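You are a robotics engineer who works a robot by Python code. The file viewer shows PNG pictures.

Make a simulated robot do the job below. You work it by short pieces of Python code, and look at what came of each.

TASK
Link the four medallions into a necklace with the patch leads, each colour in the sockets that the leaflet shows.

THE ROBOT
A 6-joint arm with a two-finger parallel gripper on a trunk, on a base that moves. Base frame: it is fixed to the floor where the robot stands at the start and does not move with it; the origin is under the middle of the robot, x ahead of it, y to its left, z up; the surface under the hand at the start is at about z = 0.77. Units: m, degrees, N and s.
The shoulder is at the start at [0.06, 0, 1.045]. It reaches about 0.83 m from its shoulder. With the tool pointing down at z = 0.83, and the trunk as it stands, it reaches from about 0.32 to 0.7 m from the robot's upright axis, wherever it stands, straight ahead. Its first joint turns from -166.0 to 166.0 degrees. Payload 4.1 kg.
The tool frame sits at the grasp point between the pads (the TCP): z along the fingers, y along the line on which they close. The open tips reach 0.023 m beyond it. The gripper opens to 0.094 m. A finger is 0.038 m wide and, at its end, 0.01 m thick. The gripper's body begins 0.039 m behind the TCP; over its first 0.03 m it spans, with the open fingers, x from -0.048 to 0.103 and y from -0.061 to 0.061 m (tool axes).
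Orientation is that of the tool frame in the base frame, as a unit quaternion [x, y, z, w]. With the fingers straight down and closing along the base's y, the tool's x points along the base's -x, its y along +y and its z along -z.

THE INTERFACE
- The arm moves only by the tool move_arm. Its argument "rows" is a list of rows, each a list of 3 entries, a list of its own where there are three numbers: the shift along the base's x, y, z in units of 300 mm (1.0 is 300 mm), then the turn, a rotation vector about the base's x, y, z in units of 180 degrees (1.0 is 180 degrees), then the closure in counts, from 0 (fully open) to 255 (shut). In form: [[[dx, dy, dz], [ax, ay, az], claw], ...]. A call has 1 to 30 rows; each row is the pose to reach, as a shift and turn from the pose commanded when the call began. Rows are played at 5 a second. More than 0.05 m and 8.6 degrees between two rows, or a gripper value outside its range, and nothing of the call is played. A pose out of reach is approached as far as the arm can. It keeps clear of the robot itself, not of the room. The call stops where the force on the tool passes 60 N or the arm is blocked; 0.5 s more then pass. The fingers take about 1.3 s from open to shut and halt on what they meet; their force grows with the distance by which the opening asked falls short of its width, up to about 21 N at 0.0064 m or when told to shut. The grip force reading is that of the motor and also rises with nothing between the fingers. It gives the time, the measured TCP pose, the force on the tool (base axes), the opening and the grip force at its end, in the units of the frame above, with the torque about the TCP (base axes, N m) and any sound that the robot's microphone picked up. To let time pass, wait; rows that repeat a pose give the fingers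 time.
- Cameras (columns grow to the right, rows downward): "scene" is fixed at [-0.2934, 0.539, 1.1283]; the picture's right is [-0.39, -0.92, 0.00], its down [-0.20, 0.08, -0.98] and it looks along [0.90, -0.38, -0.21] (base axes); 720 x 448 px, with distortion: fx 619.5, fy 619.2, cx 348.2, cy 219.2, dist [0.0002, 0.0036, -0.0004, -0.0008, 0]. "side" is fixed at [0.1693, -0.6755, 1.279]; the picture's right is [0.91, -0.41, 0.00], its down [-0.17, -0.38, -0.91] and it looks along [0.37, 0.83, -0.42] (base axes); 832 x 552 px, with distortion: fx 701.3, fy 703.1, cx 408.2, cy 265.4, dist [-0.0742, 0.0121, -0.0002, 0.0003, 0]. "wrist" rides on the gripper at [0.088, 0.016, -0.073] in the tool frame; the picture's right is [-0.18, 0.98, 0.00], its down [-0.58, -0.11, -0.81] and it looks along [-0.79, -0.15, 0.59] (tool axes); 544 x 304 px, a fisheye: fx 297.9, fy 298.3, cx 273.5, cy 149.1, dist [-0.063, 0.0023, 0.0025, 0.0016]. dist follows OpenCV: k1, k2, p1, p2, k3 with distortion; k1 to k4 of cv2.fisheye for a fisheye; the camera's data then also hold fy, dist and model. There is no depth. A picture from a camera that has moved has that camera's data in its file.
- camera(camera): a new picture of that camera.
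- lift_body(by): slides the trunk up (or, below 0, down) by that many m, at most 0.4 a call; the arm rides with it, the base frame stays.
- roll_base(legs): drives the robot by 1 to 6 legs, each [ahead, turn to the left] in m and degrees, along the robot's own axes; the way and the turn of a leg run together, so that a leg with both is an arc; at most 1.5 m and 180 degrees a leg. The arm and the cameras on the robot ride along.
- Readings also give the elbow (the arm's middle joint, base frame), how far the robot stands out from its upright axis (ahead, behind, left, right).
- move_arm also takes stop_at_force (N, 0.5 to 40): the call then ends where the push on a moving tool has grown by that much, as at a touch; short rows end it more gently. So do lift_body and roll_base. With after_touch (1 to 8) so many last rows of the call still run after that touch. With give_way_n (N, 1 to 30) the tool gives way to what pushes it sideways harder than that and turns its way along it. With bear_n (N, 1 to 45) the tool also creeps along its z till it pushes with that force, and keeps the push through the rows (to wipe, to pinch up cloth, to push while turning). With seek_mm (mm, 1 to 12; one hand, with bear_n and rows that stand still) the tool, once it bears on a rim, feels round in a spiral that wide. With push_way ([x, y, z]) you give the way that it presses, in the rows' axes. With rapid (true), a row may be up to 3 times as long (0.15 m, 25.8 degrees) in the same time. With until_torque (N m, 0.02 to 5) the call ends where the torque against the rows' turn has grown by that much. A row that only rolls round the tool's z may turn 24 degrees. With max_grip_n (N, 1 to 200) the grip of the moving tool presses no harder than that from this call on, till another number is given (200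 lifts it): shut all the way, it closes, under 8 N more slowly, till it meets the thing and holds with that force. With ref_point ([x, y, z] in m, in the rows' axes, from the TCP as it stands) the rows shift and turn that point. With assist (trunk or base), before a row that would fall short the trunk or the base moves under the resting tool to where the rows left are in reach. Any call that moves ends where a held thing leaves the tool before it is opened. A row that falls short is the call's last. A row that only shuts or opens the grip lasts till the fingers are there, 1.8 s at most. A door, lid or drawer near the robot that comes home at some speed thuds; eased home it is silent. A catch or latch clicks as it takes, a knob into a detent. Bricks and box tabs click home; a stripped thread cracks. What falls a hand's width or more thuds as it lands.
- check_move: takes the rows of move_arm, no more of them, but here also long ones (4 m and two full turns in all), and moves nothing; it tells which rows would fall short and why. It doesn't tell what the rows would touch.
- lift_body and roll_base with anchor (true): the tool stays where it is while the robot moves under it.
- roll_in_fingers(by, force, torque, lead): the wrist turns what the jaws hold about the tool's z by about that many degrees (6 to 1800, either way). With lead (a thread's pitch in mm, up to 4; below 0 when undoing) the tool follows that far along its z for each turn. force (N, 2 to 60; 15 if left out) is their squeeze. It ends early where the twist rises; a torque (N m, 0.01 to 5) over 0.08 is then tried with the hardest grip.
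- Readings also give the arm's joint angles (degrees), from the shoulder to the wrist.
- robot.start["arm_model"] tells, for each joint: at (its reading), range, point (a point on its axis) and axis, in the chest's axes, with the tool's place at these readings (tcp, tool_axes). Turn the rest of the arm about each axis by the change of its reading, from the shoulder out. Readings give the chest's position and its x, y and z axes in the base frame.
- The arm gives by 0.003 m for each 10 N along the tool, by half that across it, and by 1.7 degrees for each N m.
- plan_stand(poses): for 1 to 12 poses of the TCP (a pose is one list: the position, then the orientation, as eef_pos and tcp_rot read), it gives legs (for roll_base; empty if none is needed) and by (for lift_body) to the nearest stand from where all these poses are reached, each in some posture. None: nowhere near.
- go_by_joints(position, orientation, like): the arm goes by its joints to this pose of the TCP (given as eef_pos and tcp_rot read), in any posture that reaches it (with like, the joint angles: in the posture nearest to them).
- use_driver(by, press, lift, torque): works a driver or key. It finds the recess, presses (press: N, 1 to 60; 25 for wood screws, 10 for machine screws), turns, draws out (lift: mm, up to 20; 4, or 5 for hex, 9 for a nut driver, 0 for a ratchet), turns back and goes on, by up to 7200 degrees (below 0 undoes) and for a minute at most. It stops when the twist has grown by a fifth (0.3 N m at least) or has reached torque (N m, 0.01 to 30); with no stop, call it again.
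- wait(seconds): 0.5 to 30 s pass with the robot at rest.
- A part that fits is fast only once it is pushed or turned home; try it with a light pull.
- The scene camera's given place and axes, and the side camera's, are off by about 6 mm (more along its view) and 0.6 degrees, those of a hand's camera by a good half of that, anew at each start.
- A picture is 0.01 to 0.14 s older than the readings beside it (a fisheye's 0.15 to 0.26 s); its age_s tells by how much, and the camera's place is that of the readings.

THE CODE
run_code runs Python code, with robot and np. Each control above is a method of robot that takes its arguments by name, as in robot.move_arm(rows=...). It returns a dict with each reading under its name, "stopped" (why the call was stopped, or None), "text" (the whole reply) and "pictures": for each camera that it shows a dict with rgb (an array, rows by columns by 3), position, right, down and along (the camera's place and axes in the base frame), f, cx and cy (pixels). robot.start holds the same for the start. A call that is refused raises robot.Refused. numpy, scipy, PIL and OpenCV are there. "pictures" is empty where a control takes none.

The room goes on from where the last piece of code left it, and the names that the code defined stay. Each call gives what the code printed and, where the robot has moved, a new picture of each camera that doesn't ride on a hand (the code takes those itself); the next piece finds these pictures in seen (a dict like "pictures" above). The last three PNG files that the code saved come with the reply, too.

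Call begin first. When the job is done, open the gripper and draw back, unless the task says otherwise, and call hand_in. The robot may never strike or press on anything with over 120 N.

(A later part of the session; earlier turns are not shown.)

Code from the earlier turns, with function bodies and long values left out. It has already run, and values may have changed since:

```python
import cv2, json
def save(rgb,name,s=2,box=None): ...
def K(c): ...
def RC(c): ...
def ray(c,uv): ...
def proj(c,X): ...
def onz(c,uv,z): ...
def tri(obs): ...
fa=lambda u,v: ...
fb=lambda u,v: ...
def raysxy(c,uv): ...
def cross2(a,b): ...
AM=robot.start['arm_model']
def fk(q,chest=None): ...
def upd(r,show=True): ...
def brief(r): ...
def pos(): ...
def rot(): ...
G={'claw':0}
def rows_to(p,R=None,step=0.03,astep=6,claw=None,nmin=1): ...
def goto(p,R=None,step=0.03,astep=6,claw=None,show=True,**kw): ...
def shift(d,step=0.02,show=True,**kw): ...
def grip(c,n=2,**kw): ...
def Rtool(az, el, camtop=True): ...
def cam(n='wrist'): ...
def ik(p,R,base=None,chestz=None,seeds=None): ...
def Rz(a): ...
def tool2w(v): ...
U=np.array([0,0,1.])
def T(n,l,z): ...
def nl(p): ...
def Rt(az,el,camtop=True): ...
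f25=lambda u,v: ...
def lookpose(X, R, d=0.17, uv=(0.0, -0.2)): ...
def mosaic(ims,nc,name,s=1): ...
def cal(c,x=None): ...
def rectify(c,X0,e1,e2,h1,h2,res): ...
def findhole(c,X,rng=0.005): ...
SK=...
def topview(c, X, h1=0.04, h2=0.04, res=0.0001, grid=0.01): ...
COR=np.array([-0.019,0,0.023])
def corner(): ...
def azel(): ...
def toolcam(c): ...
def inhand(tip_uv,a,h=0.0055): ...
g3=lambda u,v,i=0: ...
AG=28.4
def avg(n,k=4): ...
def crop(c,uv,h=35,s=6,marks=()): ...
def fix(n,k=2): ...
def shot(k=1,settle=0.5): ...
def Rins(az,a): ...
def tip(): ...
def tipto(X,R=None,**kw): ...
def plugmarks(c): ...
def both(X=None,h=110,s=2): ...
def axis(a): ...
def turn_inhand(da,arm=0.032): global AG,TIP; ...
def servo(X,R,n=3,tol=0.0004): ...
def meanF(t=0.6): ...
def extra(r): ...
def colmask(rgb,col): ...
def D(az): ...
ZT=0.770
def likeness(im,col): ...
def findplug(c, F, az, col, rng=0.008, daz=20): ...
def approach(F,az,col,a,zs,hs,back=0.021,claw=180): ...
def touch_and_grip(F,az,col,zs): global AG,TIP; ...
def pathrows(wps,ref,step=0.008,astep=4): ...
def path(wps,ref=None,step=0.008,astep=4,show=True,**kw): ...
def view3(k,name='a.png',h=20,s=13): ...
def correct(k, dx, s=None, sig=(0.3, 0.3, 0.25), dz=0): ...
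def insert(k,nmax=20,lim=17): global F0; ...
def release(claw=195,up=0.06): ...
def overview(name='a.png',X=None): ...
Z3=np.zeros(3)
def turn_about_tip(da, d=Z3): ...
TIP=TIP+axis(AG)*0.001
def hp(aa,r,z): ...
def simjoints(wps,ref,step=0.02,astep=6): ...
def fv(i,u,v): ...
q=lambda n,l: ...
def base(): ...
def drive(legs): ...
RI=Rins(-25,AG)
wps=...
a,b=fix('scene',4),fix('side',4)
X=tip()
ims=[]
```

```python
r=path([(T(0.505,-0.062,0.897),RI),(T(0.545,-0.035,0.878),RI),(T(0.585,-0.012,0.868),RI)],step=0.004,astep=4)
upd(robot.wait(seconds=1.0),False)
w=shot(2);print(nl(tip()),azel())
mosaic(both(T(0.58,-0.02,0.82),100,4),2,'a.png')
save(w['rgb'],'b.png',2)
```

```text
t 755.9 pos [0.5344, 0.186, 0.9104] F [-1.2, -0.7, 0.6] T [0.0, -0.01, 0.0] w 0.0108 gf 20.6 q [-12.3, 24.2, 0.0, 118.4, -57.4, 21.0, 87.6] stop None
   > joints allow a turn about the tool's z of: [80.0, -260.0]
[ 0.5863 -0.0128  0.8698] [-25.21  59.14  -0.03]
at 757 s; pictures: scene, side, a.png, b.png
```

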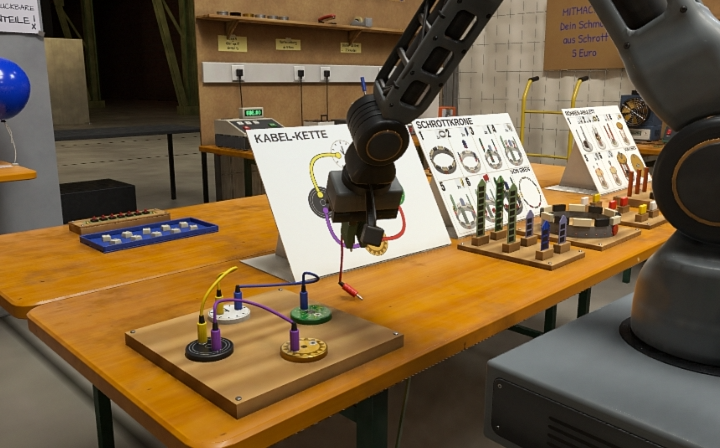

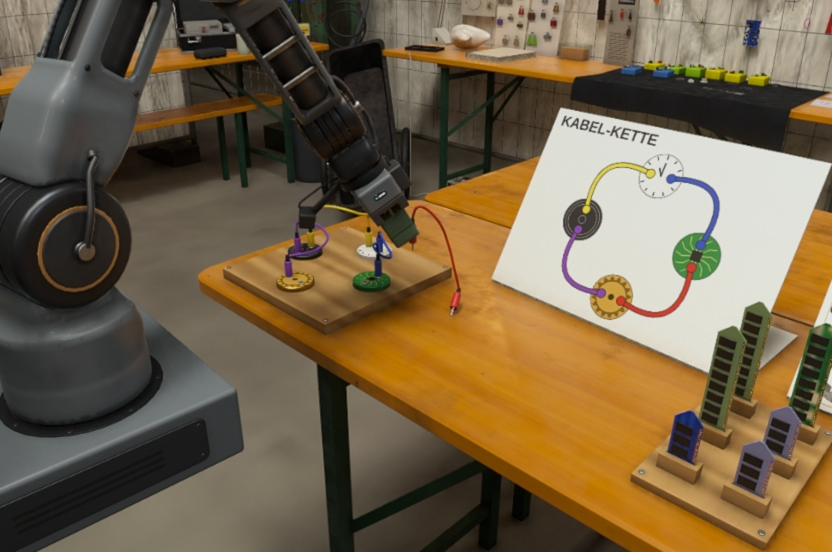

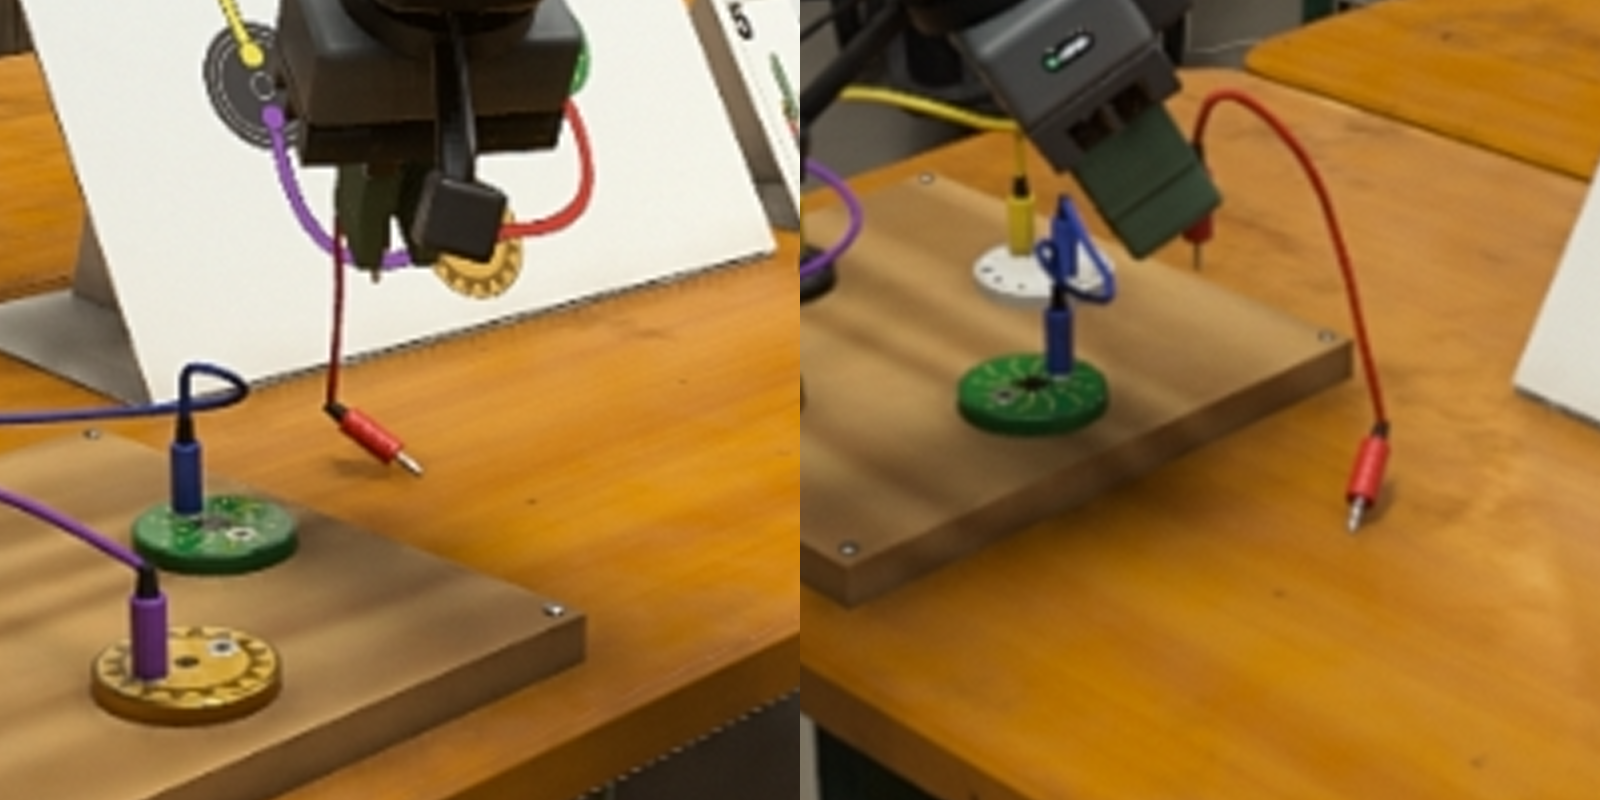

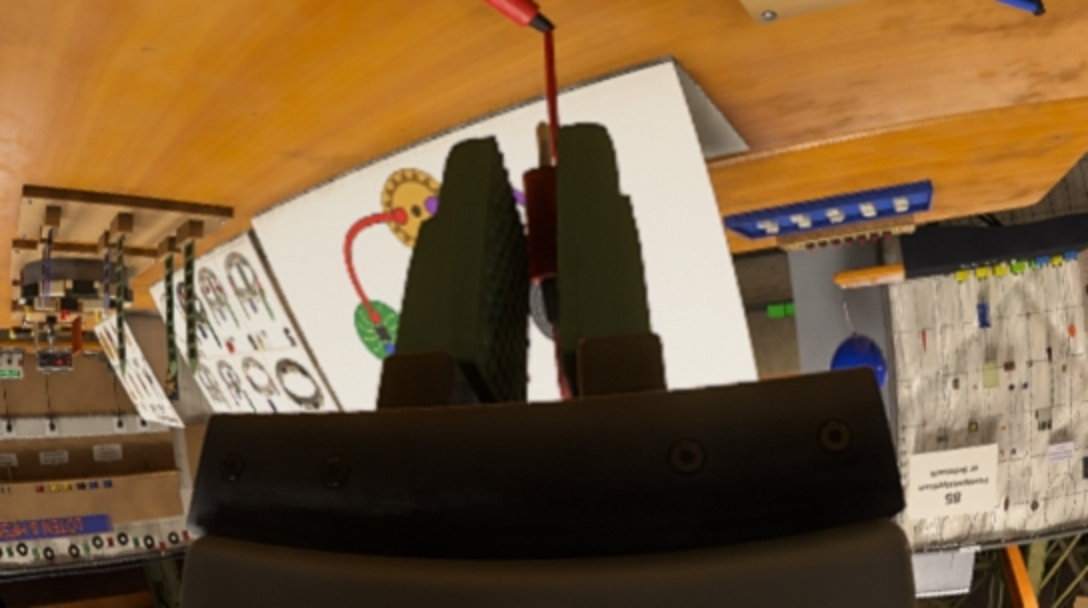

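```python
r=path([(T(0.585,-0.005,0.838),RI),(T(0.555,0.03,0.828),RI),(T(0.556,0.0734,0.822),RI)],step=0.004,astep=4,stop_at_force=4)
upd(robot.wait(seconds=1.0),False)
w=shot(2);print(nl(tip()),azel())
mosaic(both(T(0.58,0.02,0.82),100,4),2,'a.png')
save(w['rgb'],'b.png',2)
```

```text
t 764.6 pos [0.4758, 0.2578, 0.8629] F [-0.4, 0.5, -1.0] T [-0.02, 0.0, -0.01] w 0.0108 gf 21.4 q [-25.7, 30.7, 0.0, 119.3, -70.3, 24.3, 113.2] stop None
   > joints allow a turn about the tool's z of: [60.0, -280.0]
[0.5548 0.0746 0.8199] [-24.75  59.1   -0.01]
at 766 s; pictures: scene, side, a.png, b.png
```

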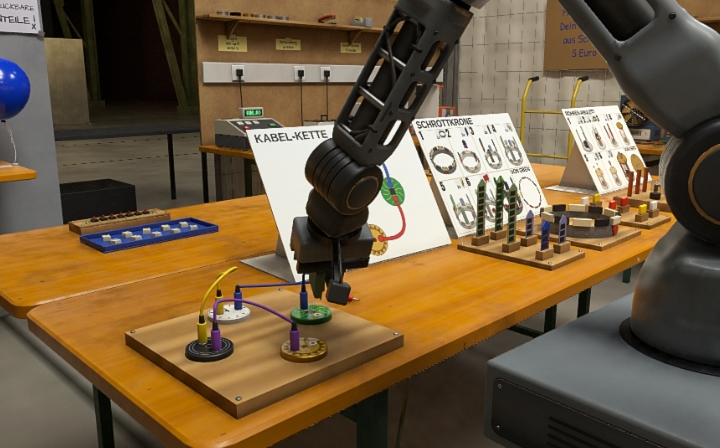

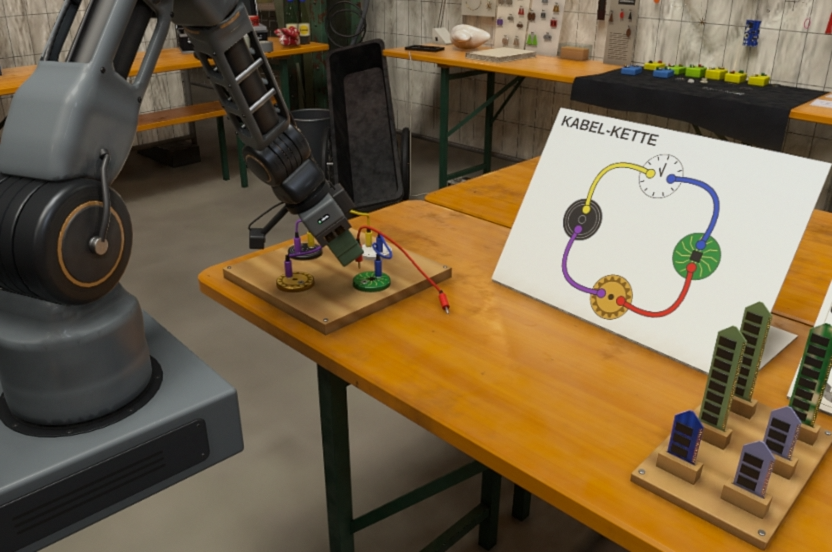

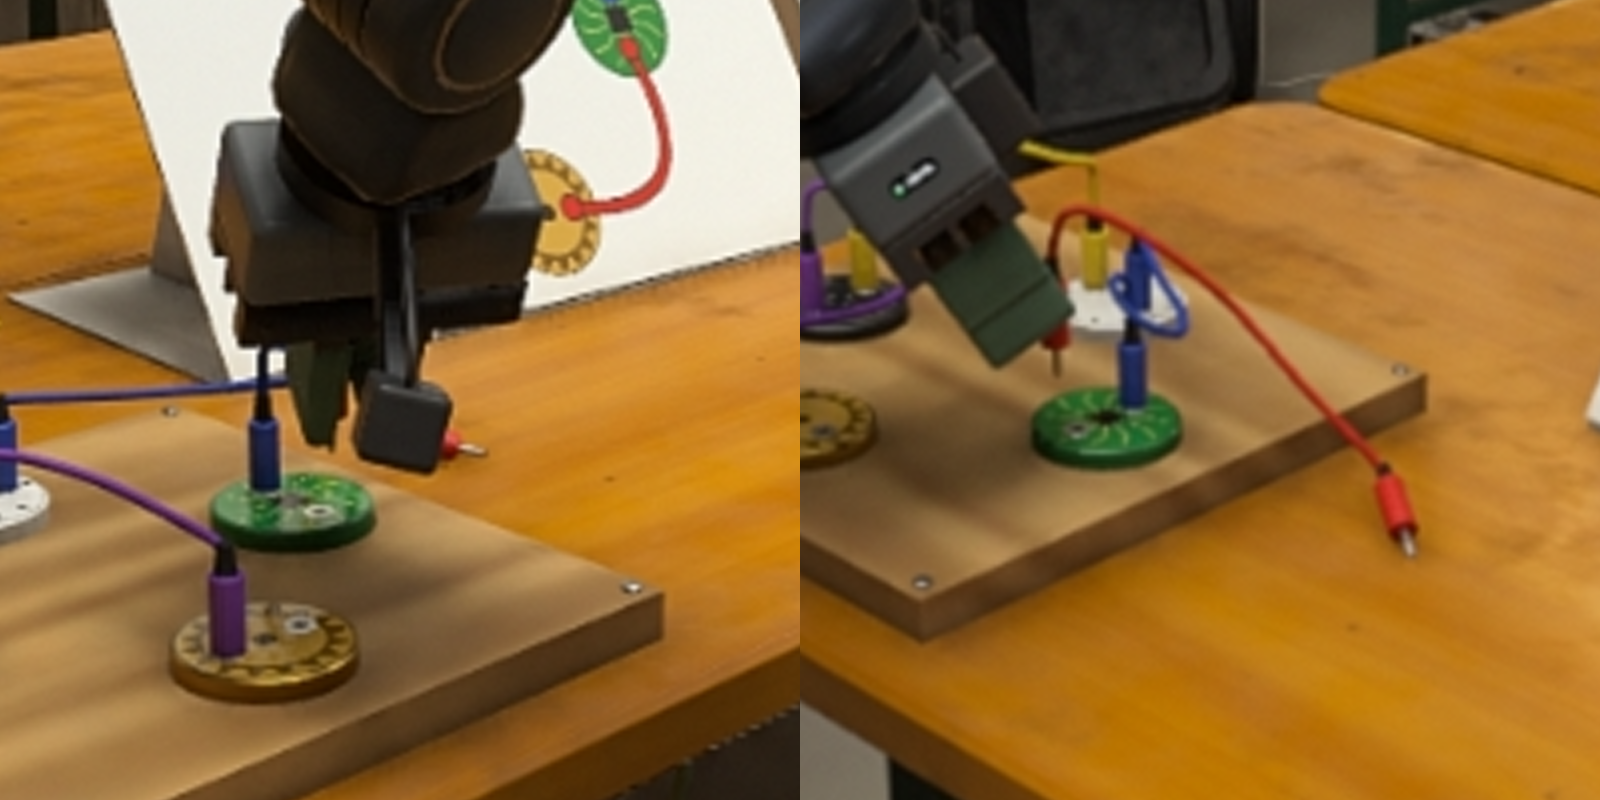

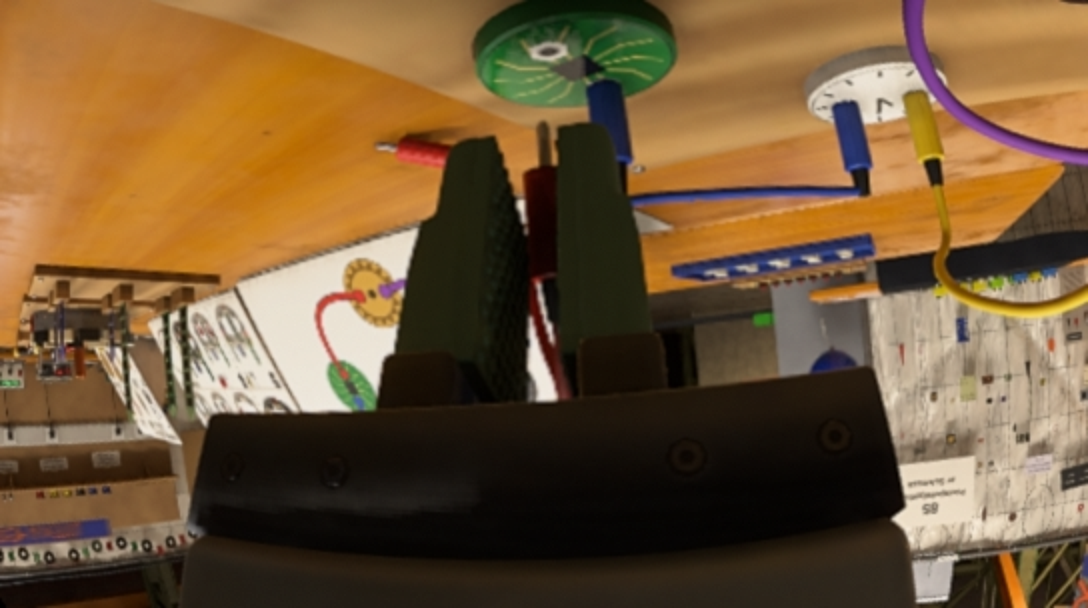

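```python
k='gN'
path([(SK[k]+U*0.016,RI)],step=0.003,stop_at_force=3,show=False);shot()
path([(SK[k]+U*0.009,RI)],step=0.003,stop_at_force=3,show=False);shot()
path([(SK[k]+U*0.0035,RI)],step=0.002,stop_at_force=3)
mosaic(both(T(0.55,0.1,0.83),70,5),2,'b.png')
view3(k)
```

```text
t 770.7 pos [0.4824, 0.2603, 0.8423] F [0.0, -0.7, -0.8] T [-0.03, 0.02, 0.02] w 0.0108 gf 21.4 q [-25.2, 34.6, 0.0, 117.5, -75.2, 23.3, 118.4] stop None
   > joints allow a turn about the tool's z of: [50.0, -290.0]
tip-socket by readings [-0.1 -0.2  5.3] [-24.63  59.09   0.16]
at 771 s; pictures: scene, side, b.png, a.png
```

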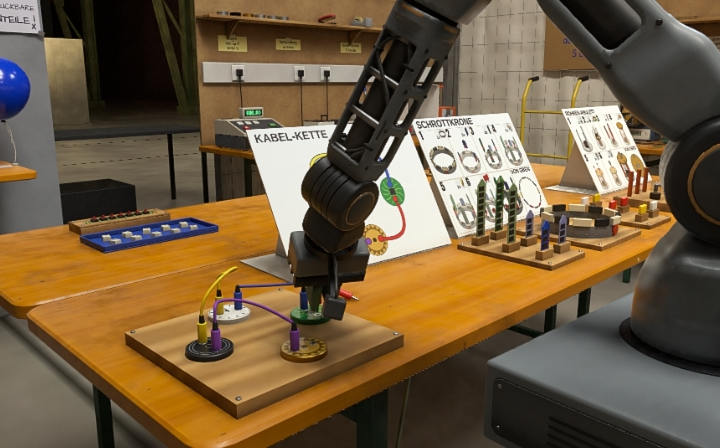

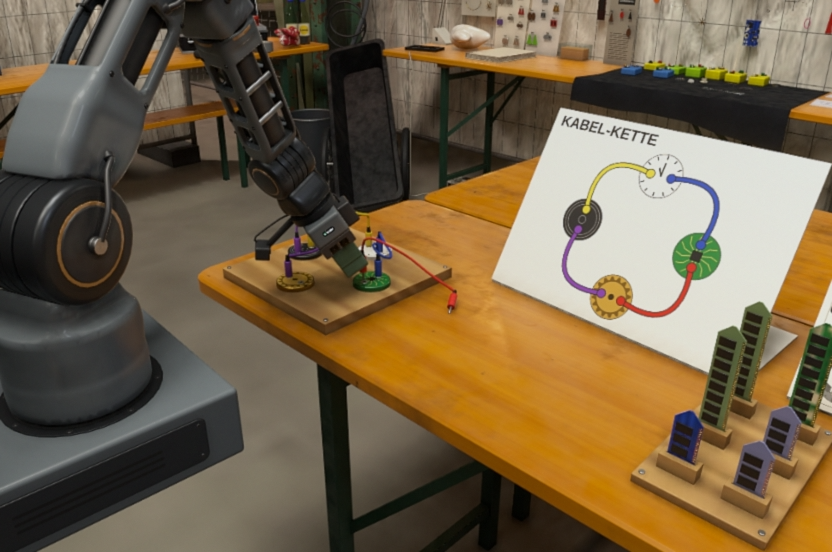

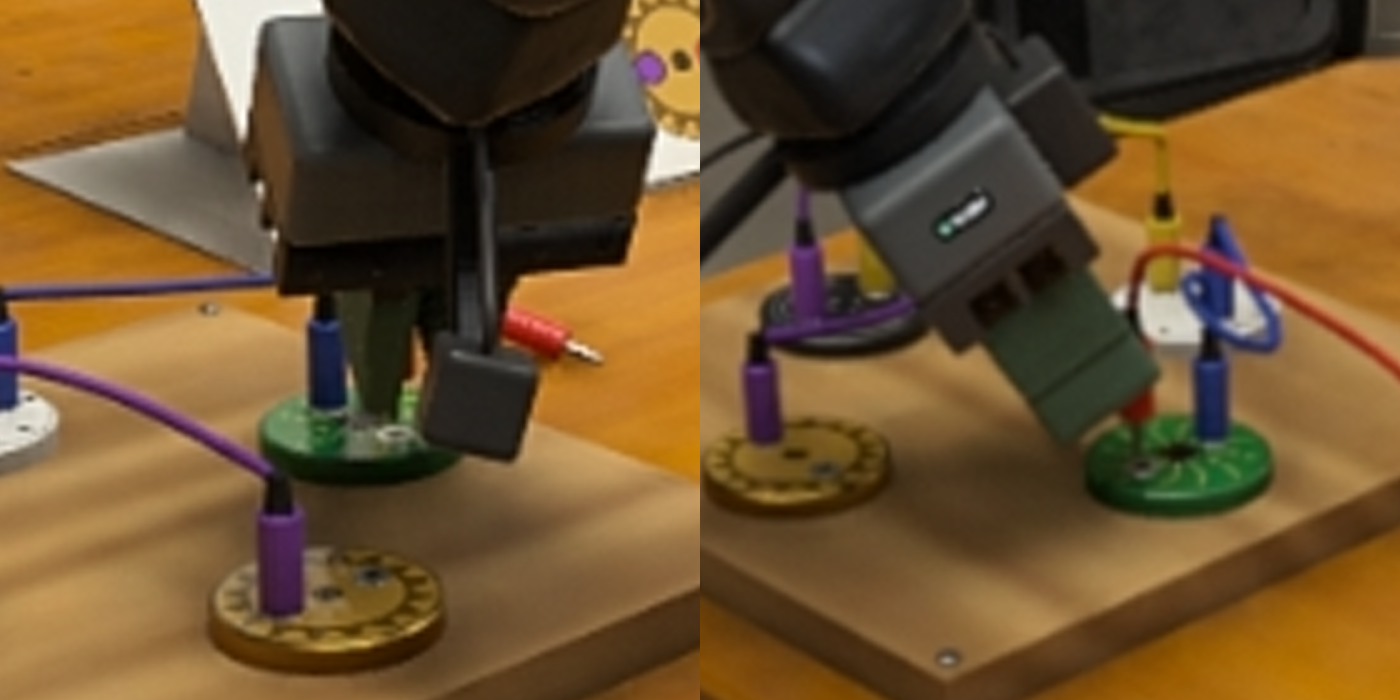

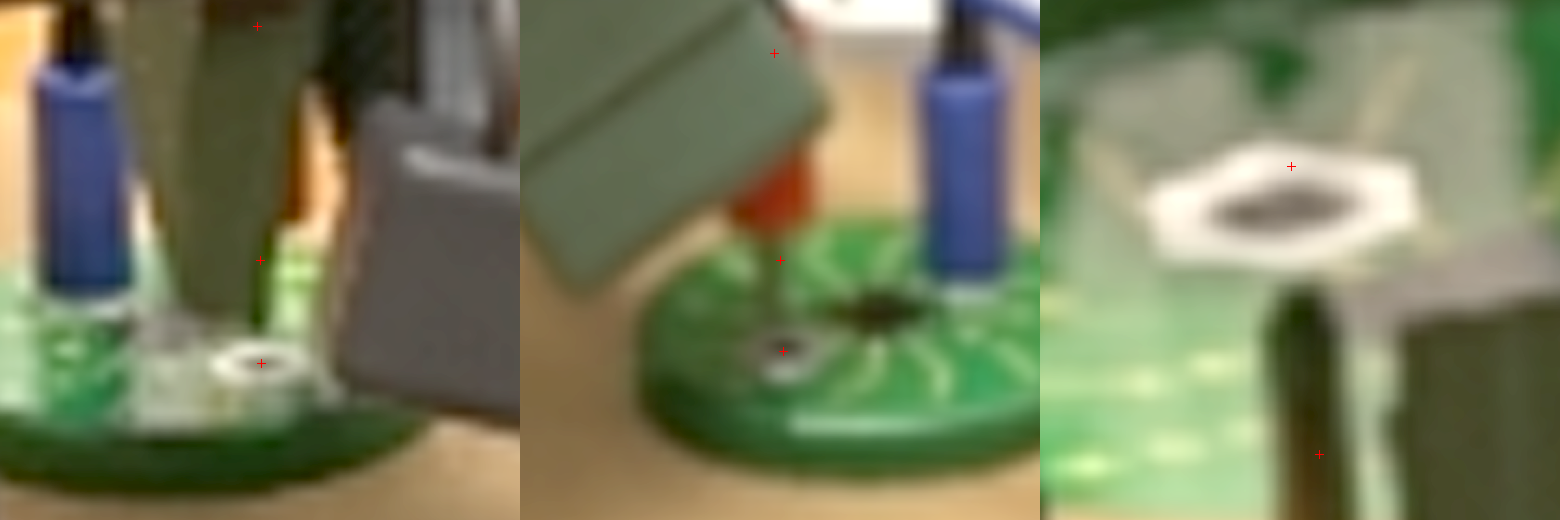

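```python
correct(k,(None,14,-8.5),dz=-0.0025)
view3(k)
```

```text
shift mm [ 1.2333 -1.1424] res [-0. -0.]
tip-socket by readings [ 1.2 -1.8  2.8] [-24.6   59.16   0.18]
at 773 s; pictures: scene, side, a.png
```

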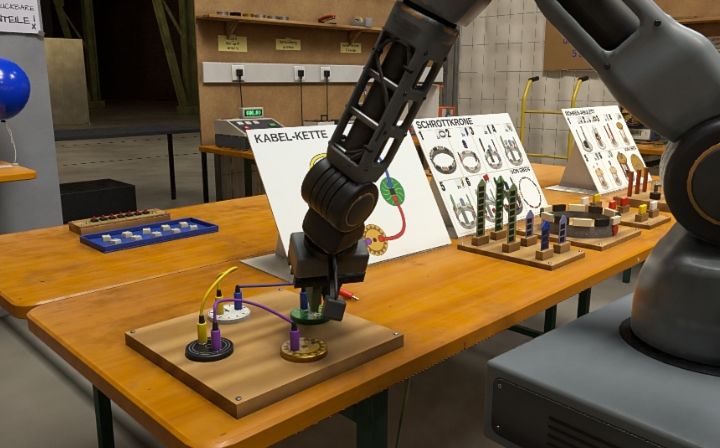

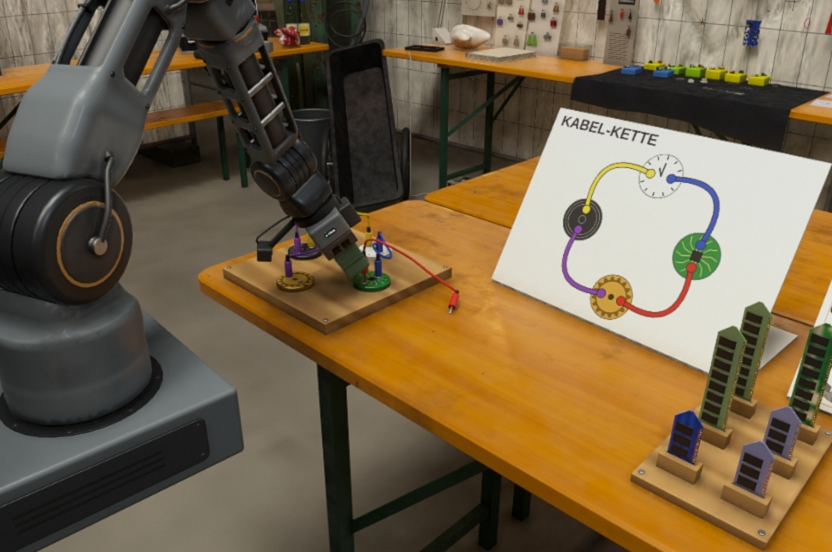

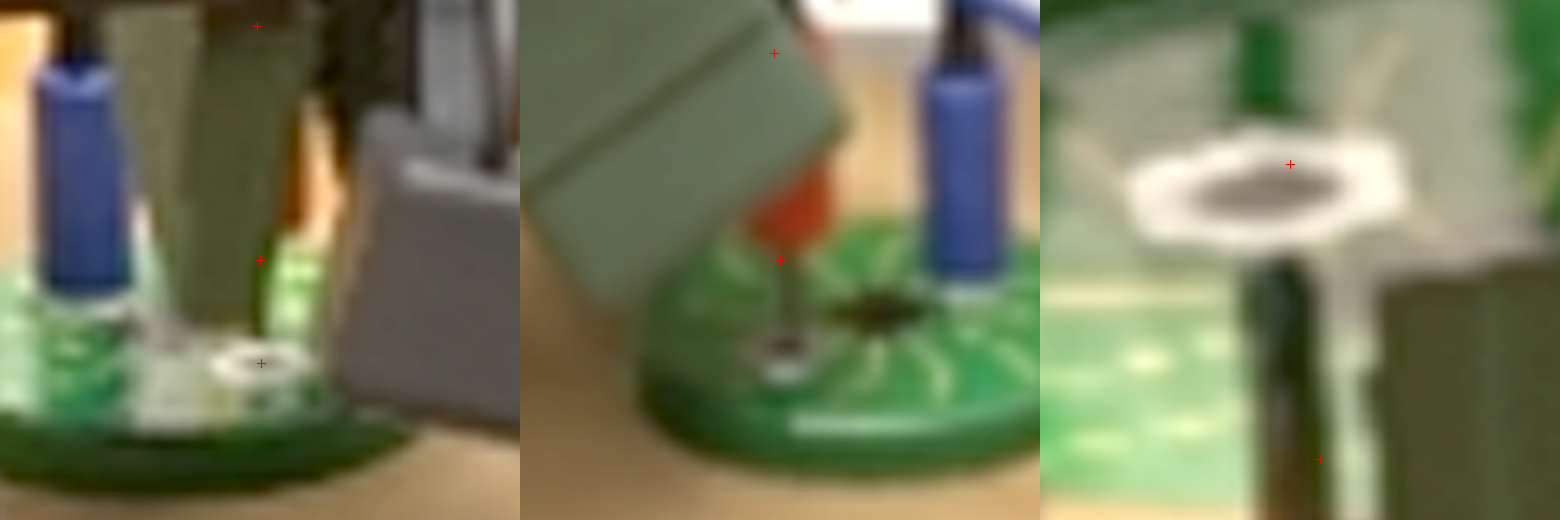

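```python
correct(k,(None,-5,-6))
sn=insert(k);print(sn)
view3(k)
```

```text
shift mm [-0.6596  0.1425] res [0. 0.]
0 cmd 2.5 z 2.0 [ 0.2 -0.2 -0.1] []
1 cmd 1.2 z 1.2 [ 0.2 -0.2 -0.2] []
2 cmd -0.1 z -1.0 [-0.8 -0.   0.7] []
3 cmd -1.4 z -1.7 [-1.5  0.5  2.1] []
4 cmd -2.7 z -1.9 [-0.  -0.1  3.4] []
5 cmd -4.0 z -3.4 [ 0.1 -0.   3.8] []
6 cmd -5.3 z -6.2 [-1.4  1.   2.7] []
7 cmd -6.6 z -7.0 [-0.4 -0.1  3.6] []
8 cmd -7.9 z -7.4 [-0.5 -0.7  4.8] []
9 cmd -9.2 z -7.3 [-0.8 -0.9  6.6] []
10 cmd -10.5 z -7.7 [-0.9 -0.8  8. ] []
11 cmd -11.8 z -7.9 [-0.9 -1.2  9.1] []
12 cmd -13.1 z -9.3 [-1.  -1.4 11.2] []
13 cmd -14.4 z -11.9 [-0.3 -1.4  8.9] ['heard: snap']
True
tip-socket by readings [  0.5  -1.4 -12.1] [-25.34  58.72  -0.16]
at 791 s; pictures: scene, side, a.png
```

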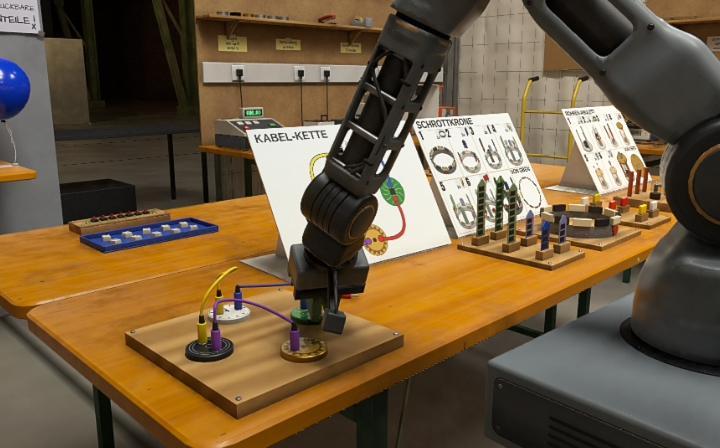

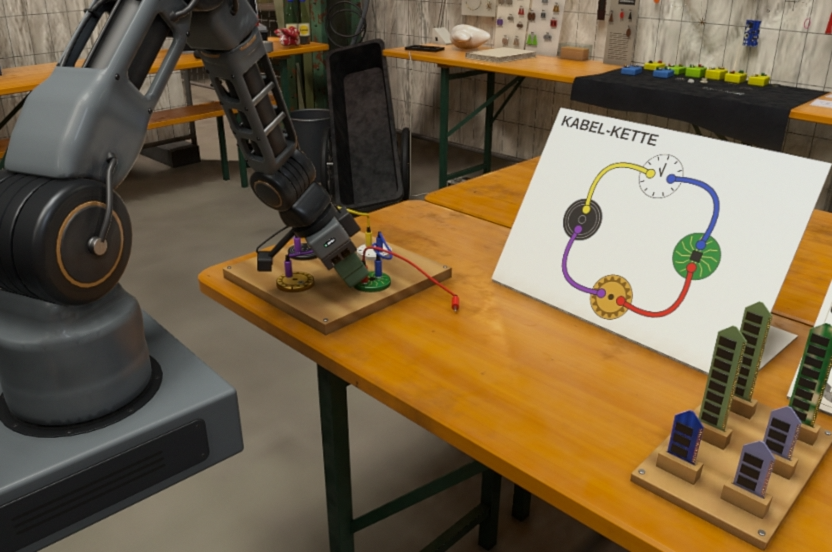

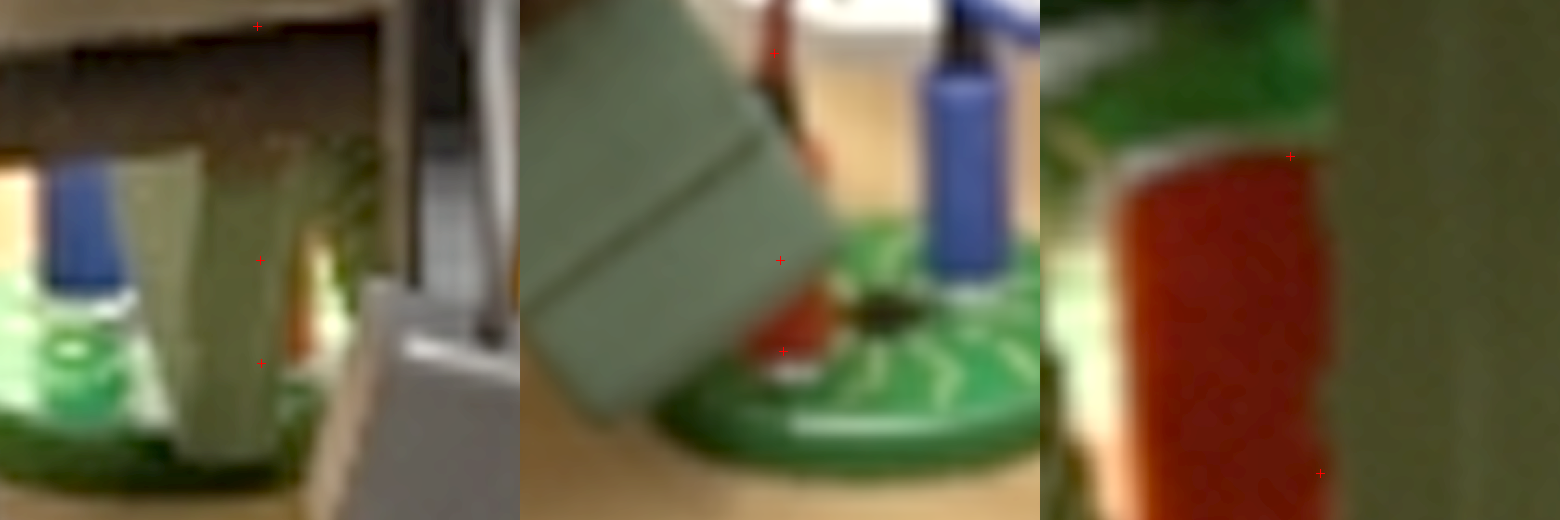

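```python
release(claw=205,up=0.09)
upd(robot.wait(seconds=1.0),False)
overview('a.png',T(0.59,0.02,0.8))
```

```text
[-0.1 -0.8  9.2] [] [-0.2 -0.8  7.7] [] [-0.2 -0.7  5.2] [] [ 0.5 -0.1  3. ] [] [0.1 0.  0.4] [] t 796.9 pos [0.4834, 0.2592, 0.825] F [0.1, -0.1, -0.1] T [-0.06, 0.05, -0.01] w 0.0188 gf 0.0 q [-25.1, 37.4, 0.0, 116.6, -79.1, 23.2, 122.4] stop None
   > mean force: [0.21, 0.06, -0.05]
   > joints allow a turn about the tool's z of: [50.0, -290.0]
t 800.1 pos [0.4701, 0.2603, 0.9428] F [0.3, -0.5, 0.1] T [0.03, -0.02, 0.03] w 0.0188 gf 0.0 q [-26.7, 19.2, 0.0, 118.9, -49.9, 31.2, 91.4] stop None
   > joints allow a turn about the tool's z of: [80.0, -260.0]
at 801 s; pictures: scene, side, a.png
```

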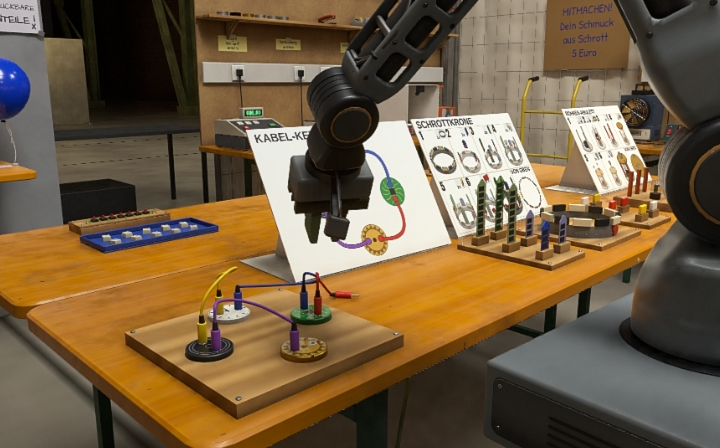

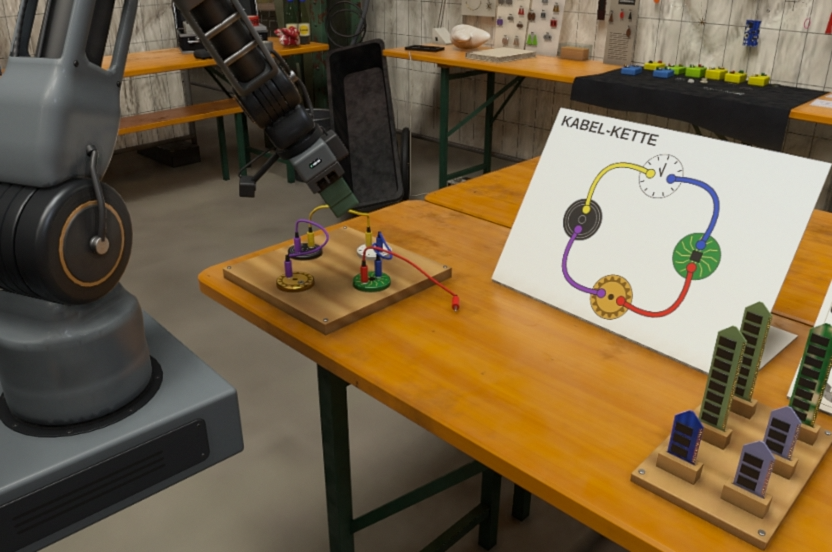

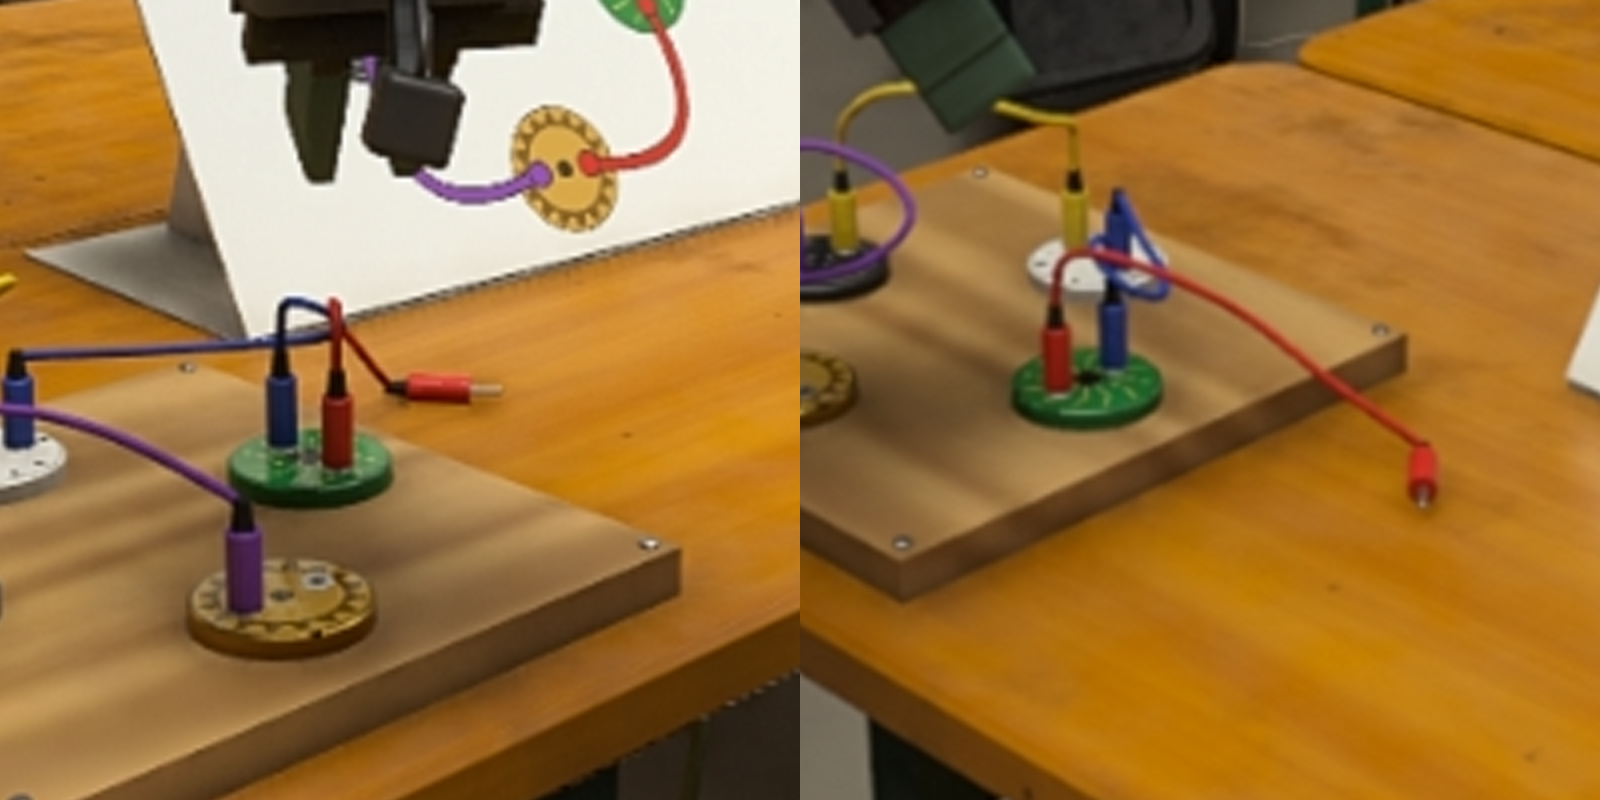

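```python
a,b=fix('scene',4),fix('side',4)
X0=T(0.63,-0.05,0.7755)
mosaic([topview(c,X0,0.07,0.07,0.0002) for c in (a,b)],2,'a.png')
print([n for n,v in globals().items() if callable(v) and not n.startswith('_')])
```

```text
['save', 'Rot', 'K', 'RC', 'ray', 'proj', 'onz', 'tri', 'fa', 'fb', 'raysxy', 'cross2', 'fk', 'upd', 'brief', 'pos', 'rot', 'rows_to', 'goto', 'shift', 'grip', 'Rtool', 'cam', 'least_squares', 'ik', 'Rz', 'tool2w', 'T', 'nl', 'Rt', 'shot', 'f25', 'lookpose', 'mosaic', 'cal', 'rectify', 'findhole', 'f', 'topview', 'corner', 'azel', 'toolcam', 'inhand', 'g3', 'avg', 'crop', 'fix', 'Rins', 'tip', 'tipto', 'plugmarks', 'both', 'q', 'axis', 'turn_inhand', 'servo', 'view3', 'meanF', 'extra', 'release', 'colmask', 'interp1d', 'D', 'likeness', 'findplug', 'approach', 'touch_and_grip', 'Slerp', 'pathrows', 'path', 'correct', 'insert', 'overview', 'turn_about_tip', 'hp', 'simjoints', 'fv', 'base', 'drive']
at 801 s; pictures: a.png
```

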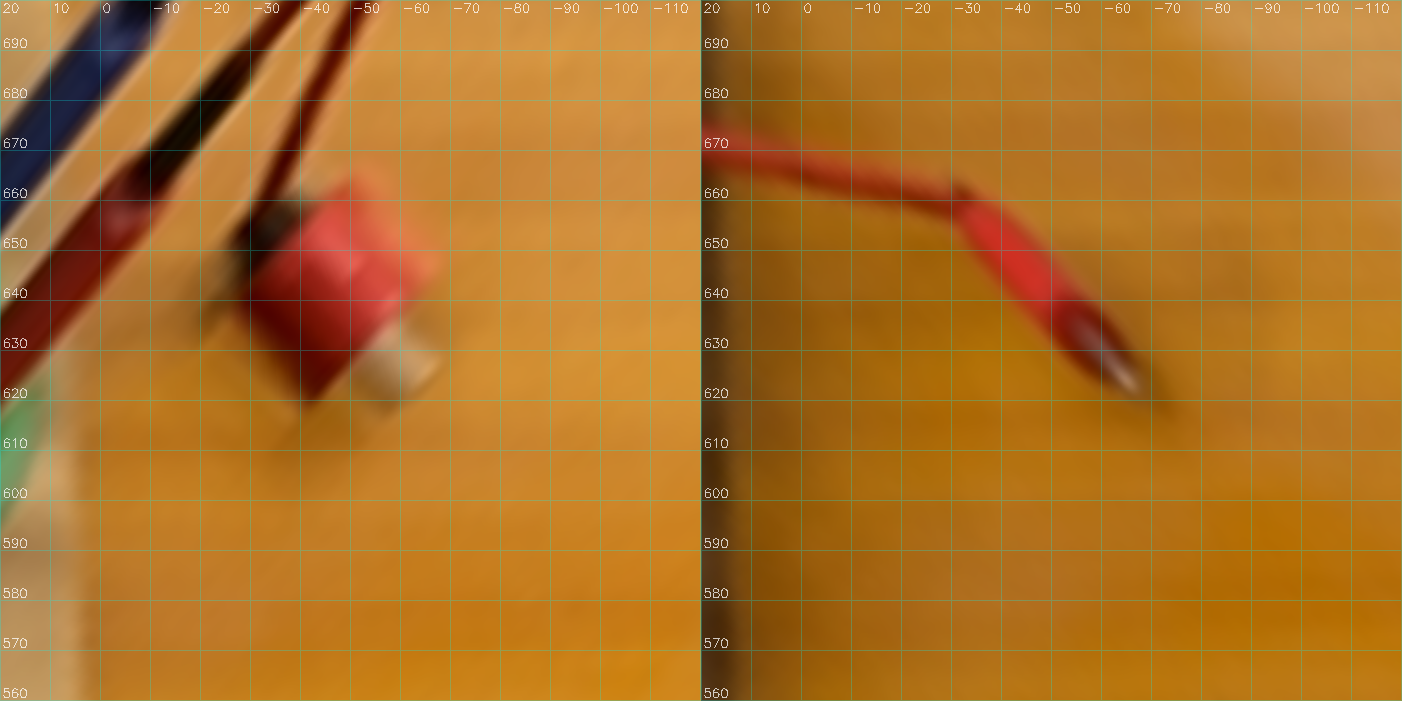

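```python
path([(T(0.53,0.0,0.93),Rins(-40,20))],step=0.012,show=False);w=shot()
b=fix('side',4);a=fix('scene',4)
p,R=pos(),rot();ims=[]
for y0 in (0.0,):
    im,XX=rectify(b,p+R@np.array([0,y0,-0.05]),-R[:,0],R[:,2],0.08,0.08,0.0002)
    im=np.ascontiguousarray((255*(im/255.)**0.6).astype(np.uint8))
    for j in range(0,801,50):
        cv2.line(im,(j,0),(j,8),(0,255,255),1);cv2.line(im,(0,j),(8,j),(0,255,255),1)
        cv2.putText(im,'%d'%(80-j/5),(j,20),0,0.4,(255,255,0),1);cv2.putText(im,'%d'%(-130+j/5),(10,j),0,0.4,(255,255,0),1)
    ims.append(im)
im=crop(a,proj(a,p+R@np.array([0,0,-0.05])),57,7);ims.append(cv2.resize((255*(im/255.)**0.6).astype(np.uint8),(801,801)))
mosaic(ims,2,'a.png');print(R.T@(b['position']-p))
```

```text
[-0.1081 -0.9073 -0.2812]
at 804 s; pictures: scene, side, a.png
```

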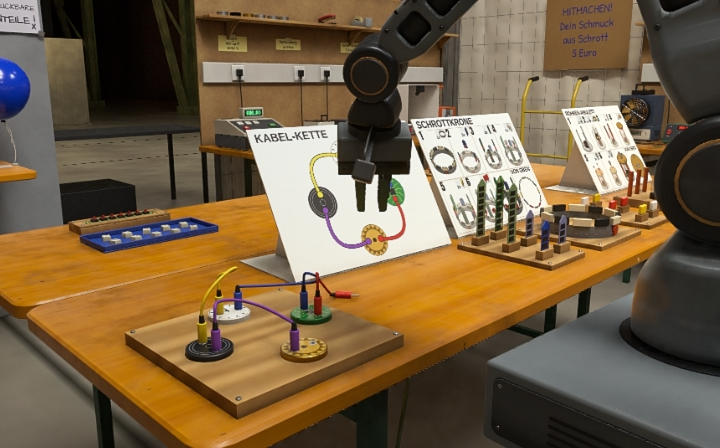

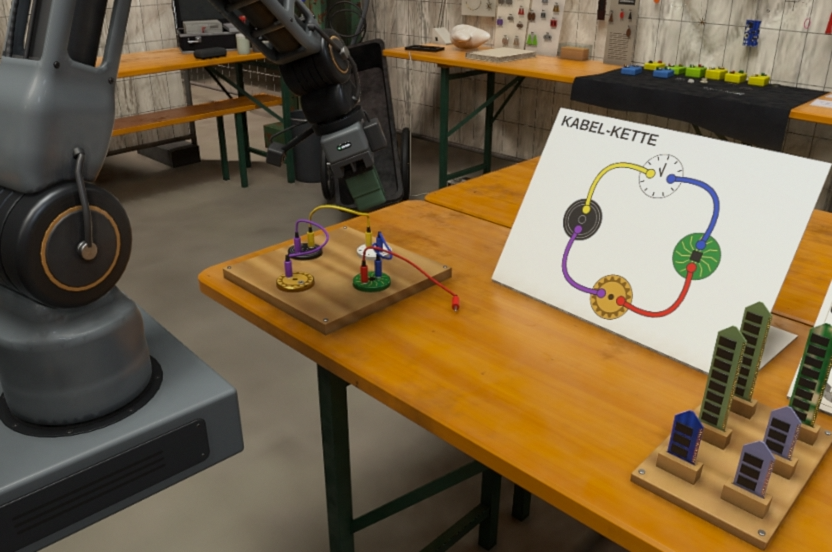

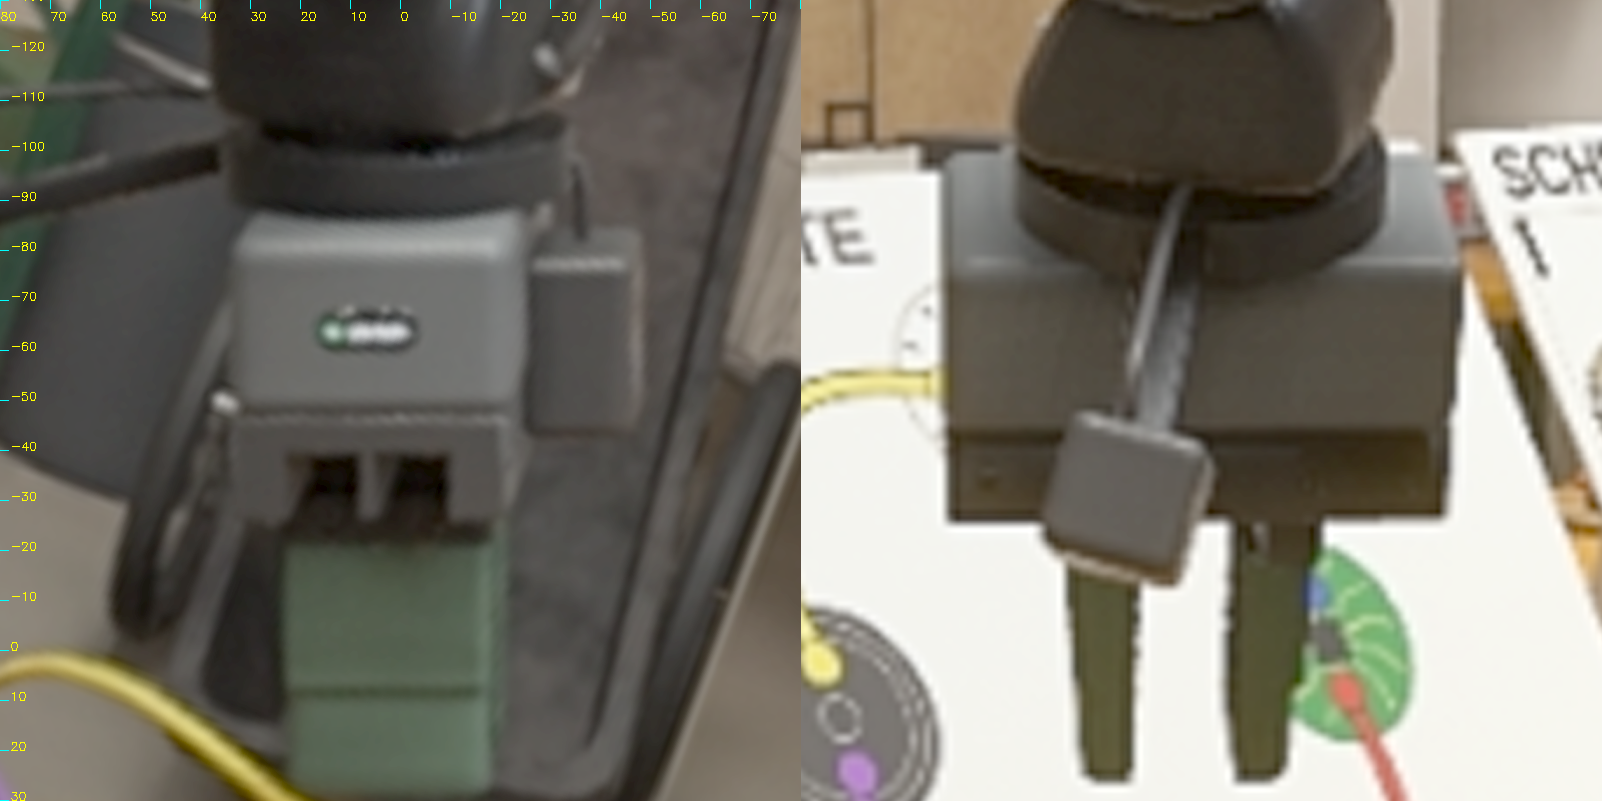

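```python
drive([[0.055,0]])
F=T(0.632,-0.055,ZT+0.0055);az=-133
G['claw']=185
Rp=Rins(az+180,0)
r=path([(T(0.58,-0.03,0.93),Rins(0,0)),(F*[1,1,0]+U*0.90,Rp),(F*[1,1,0]+U*0.835,Rp)],ref=Z3,step=0.012,astep=5)
w=shot(2);F,az,im=findplug(w,F,az,'r')
mosaic([im],1,'a.png');save(w['rgb'],'b.png',2)
```

```text
[ 0.09   -0.0405 -1.3   ] None [] [0.521, 0.26, 0.278, 0.268]
t 810.3 pos [0.6137, 0.1611, 0.8365] F [0.1, 0.1, 0.7] T [0.03, 0.0, -0.01] w 0.0259 gf 0.0 q [0.5, 42.0, 0.0, 97.7, 0.4, 40.2, -48.8] stop None
   > joints allow a turn about the tool's z of: [220.0, -120.0]
plug front [ 0.632  -0.0574  0.7755] az -137.0 score 0.72
at 811 s; pictures: scene, side, a.png, b.png
```

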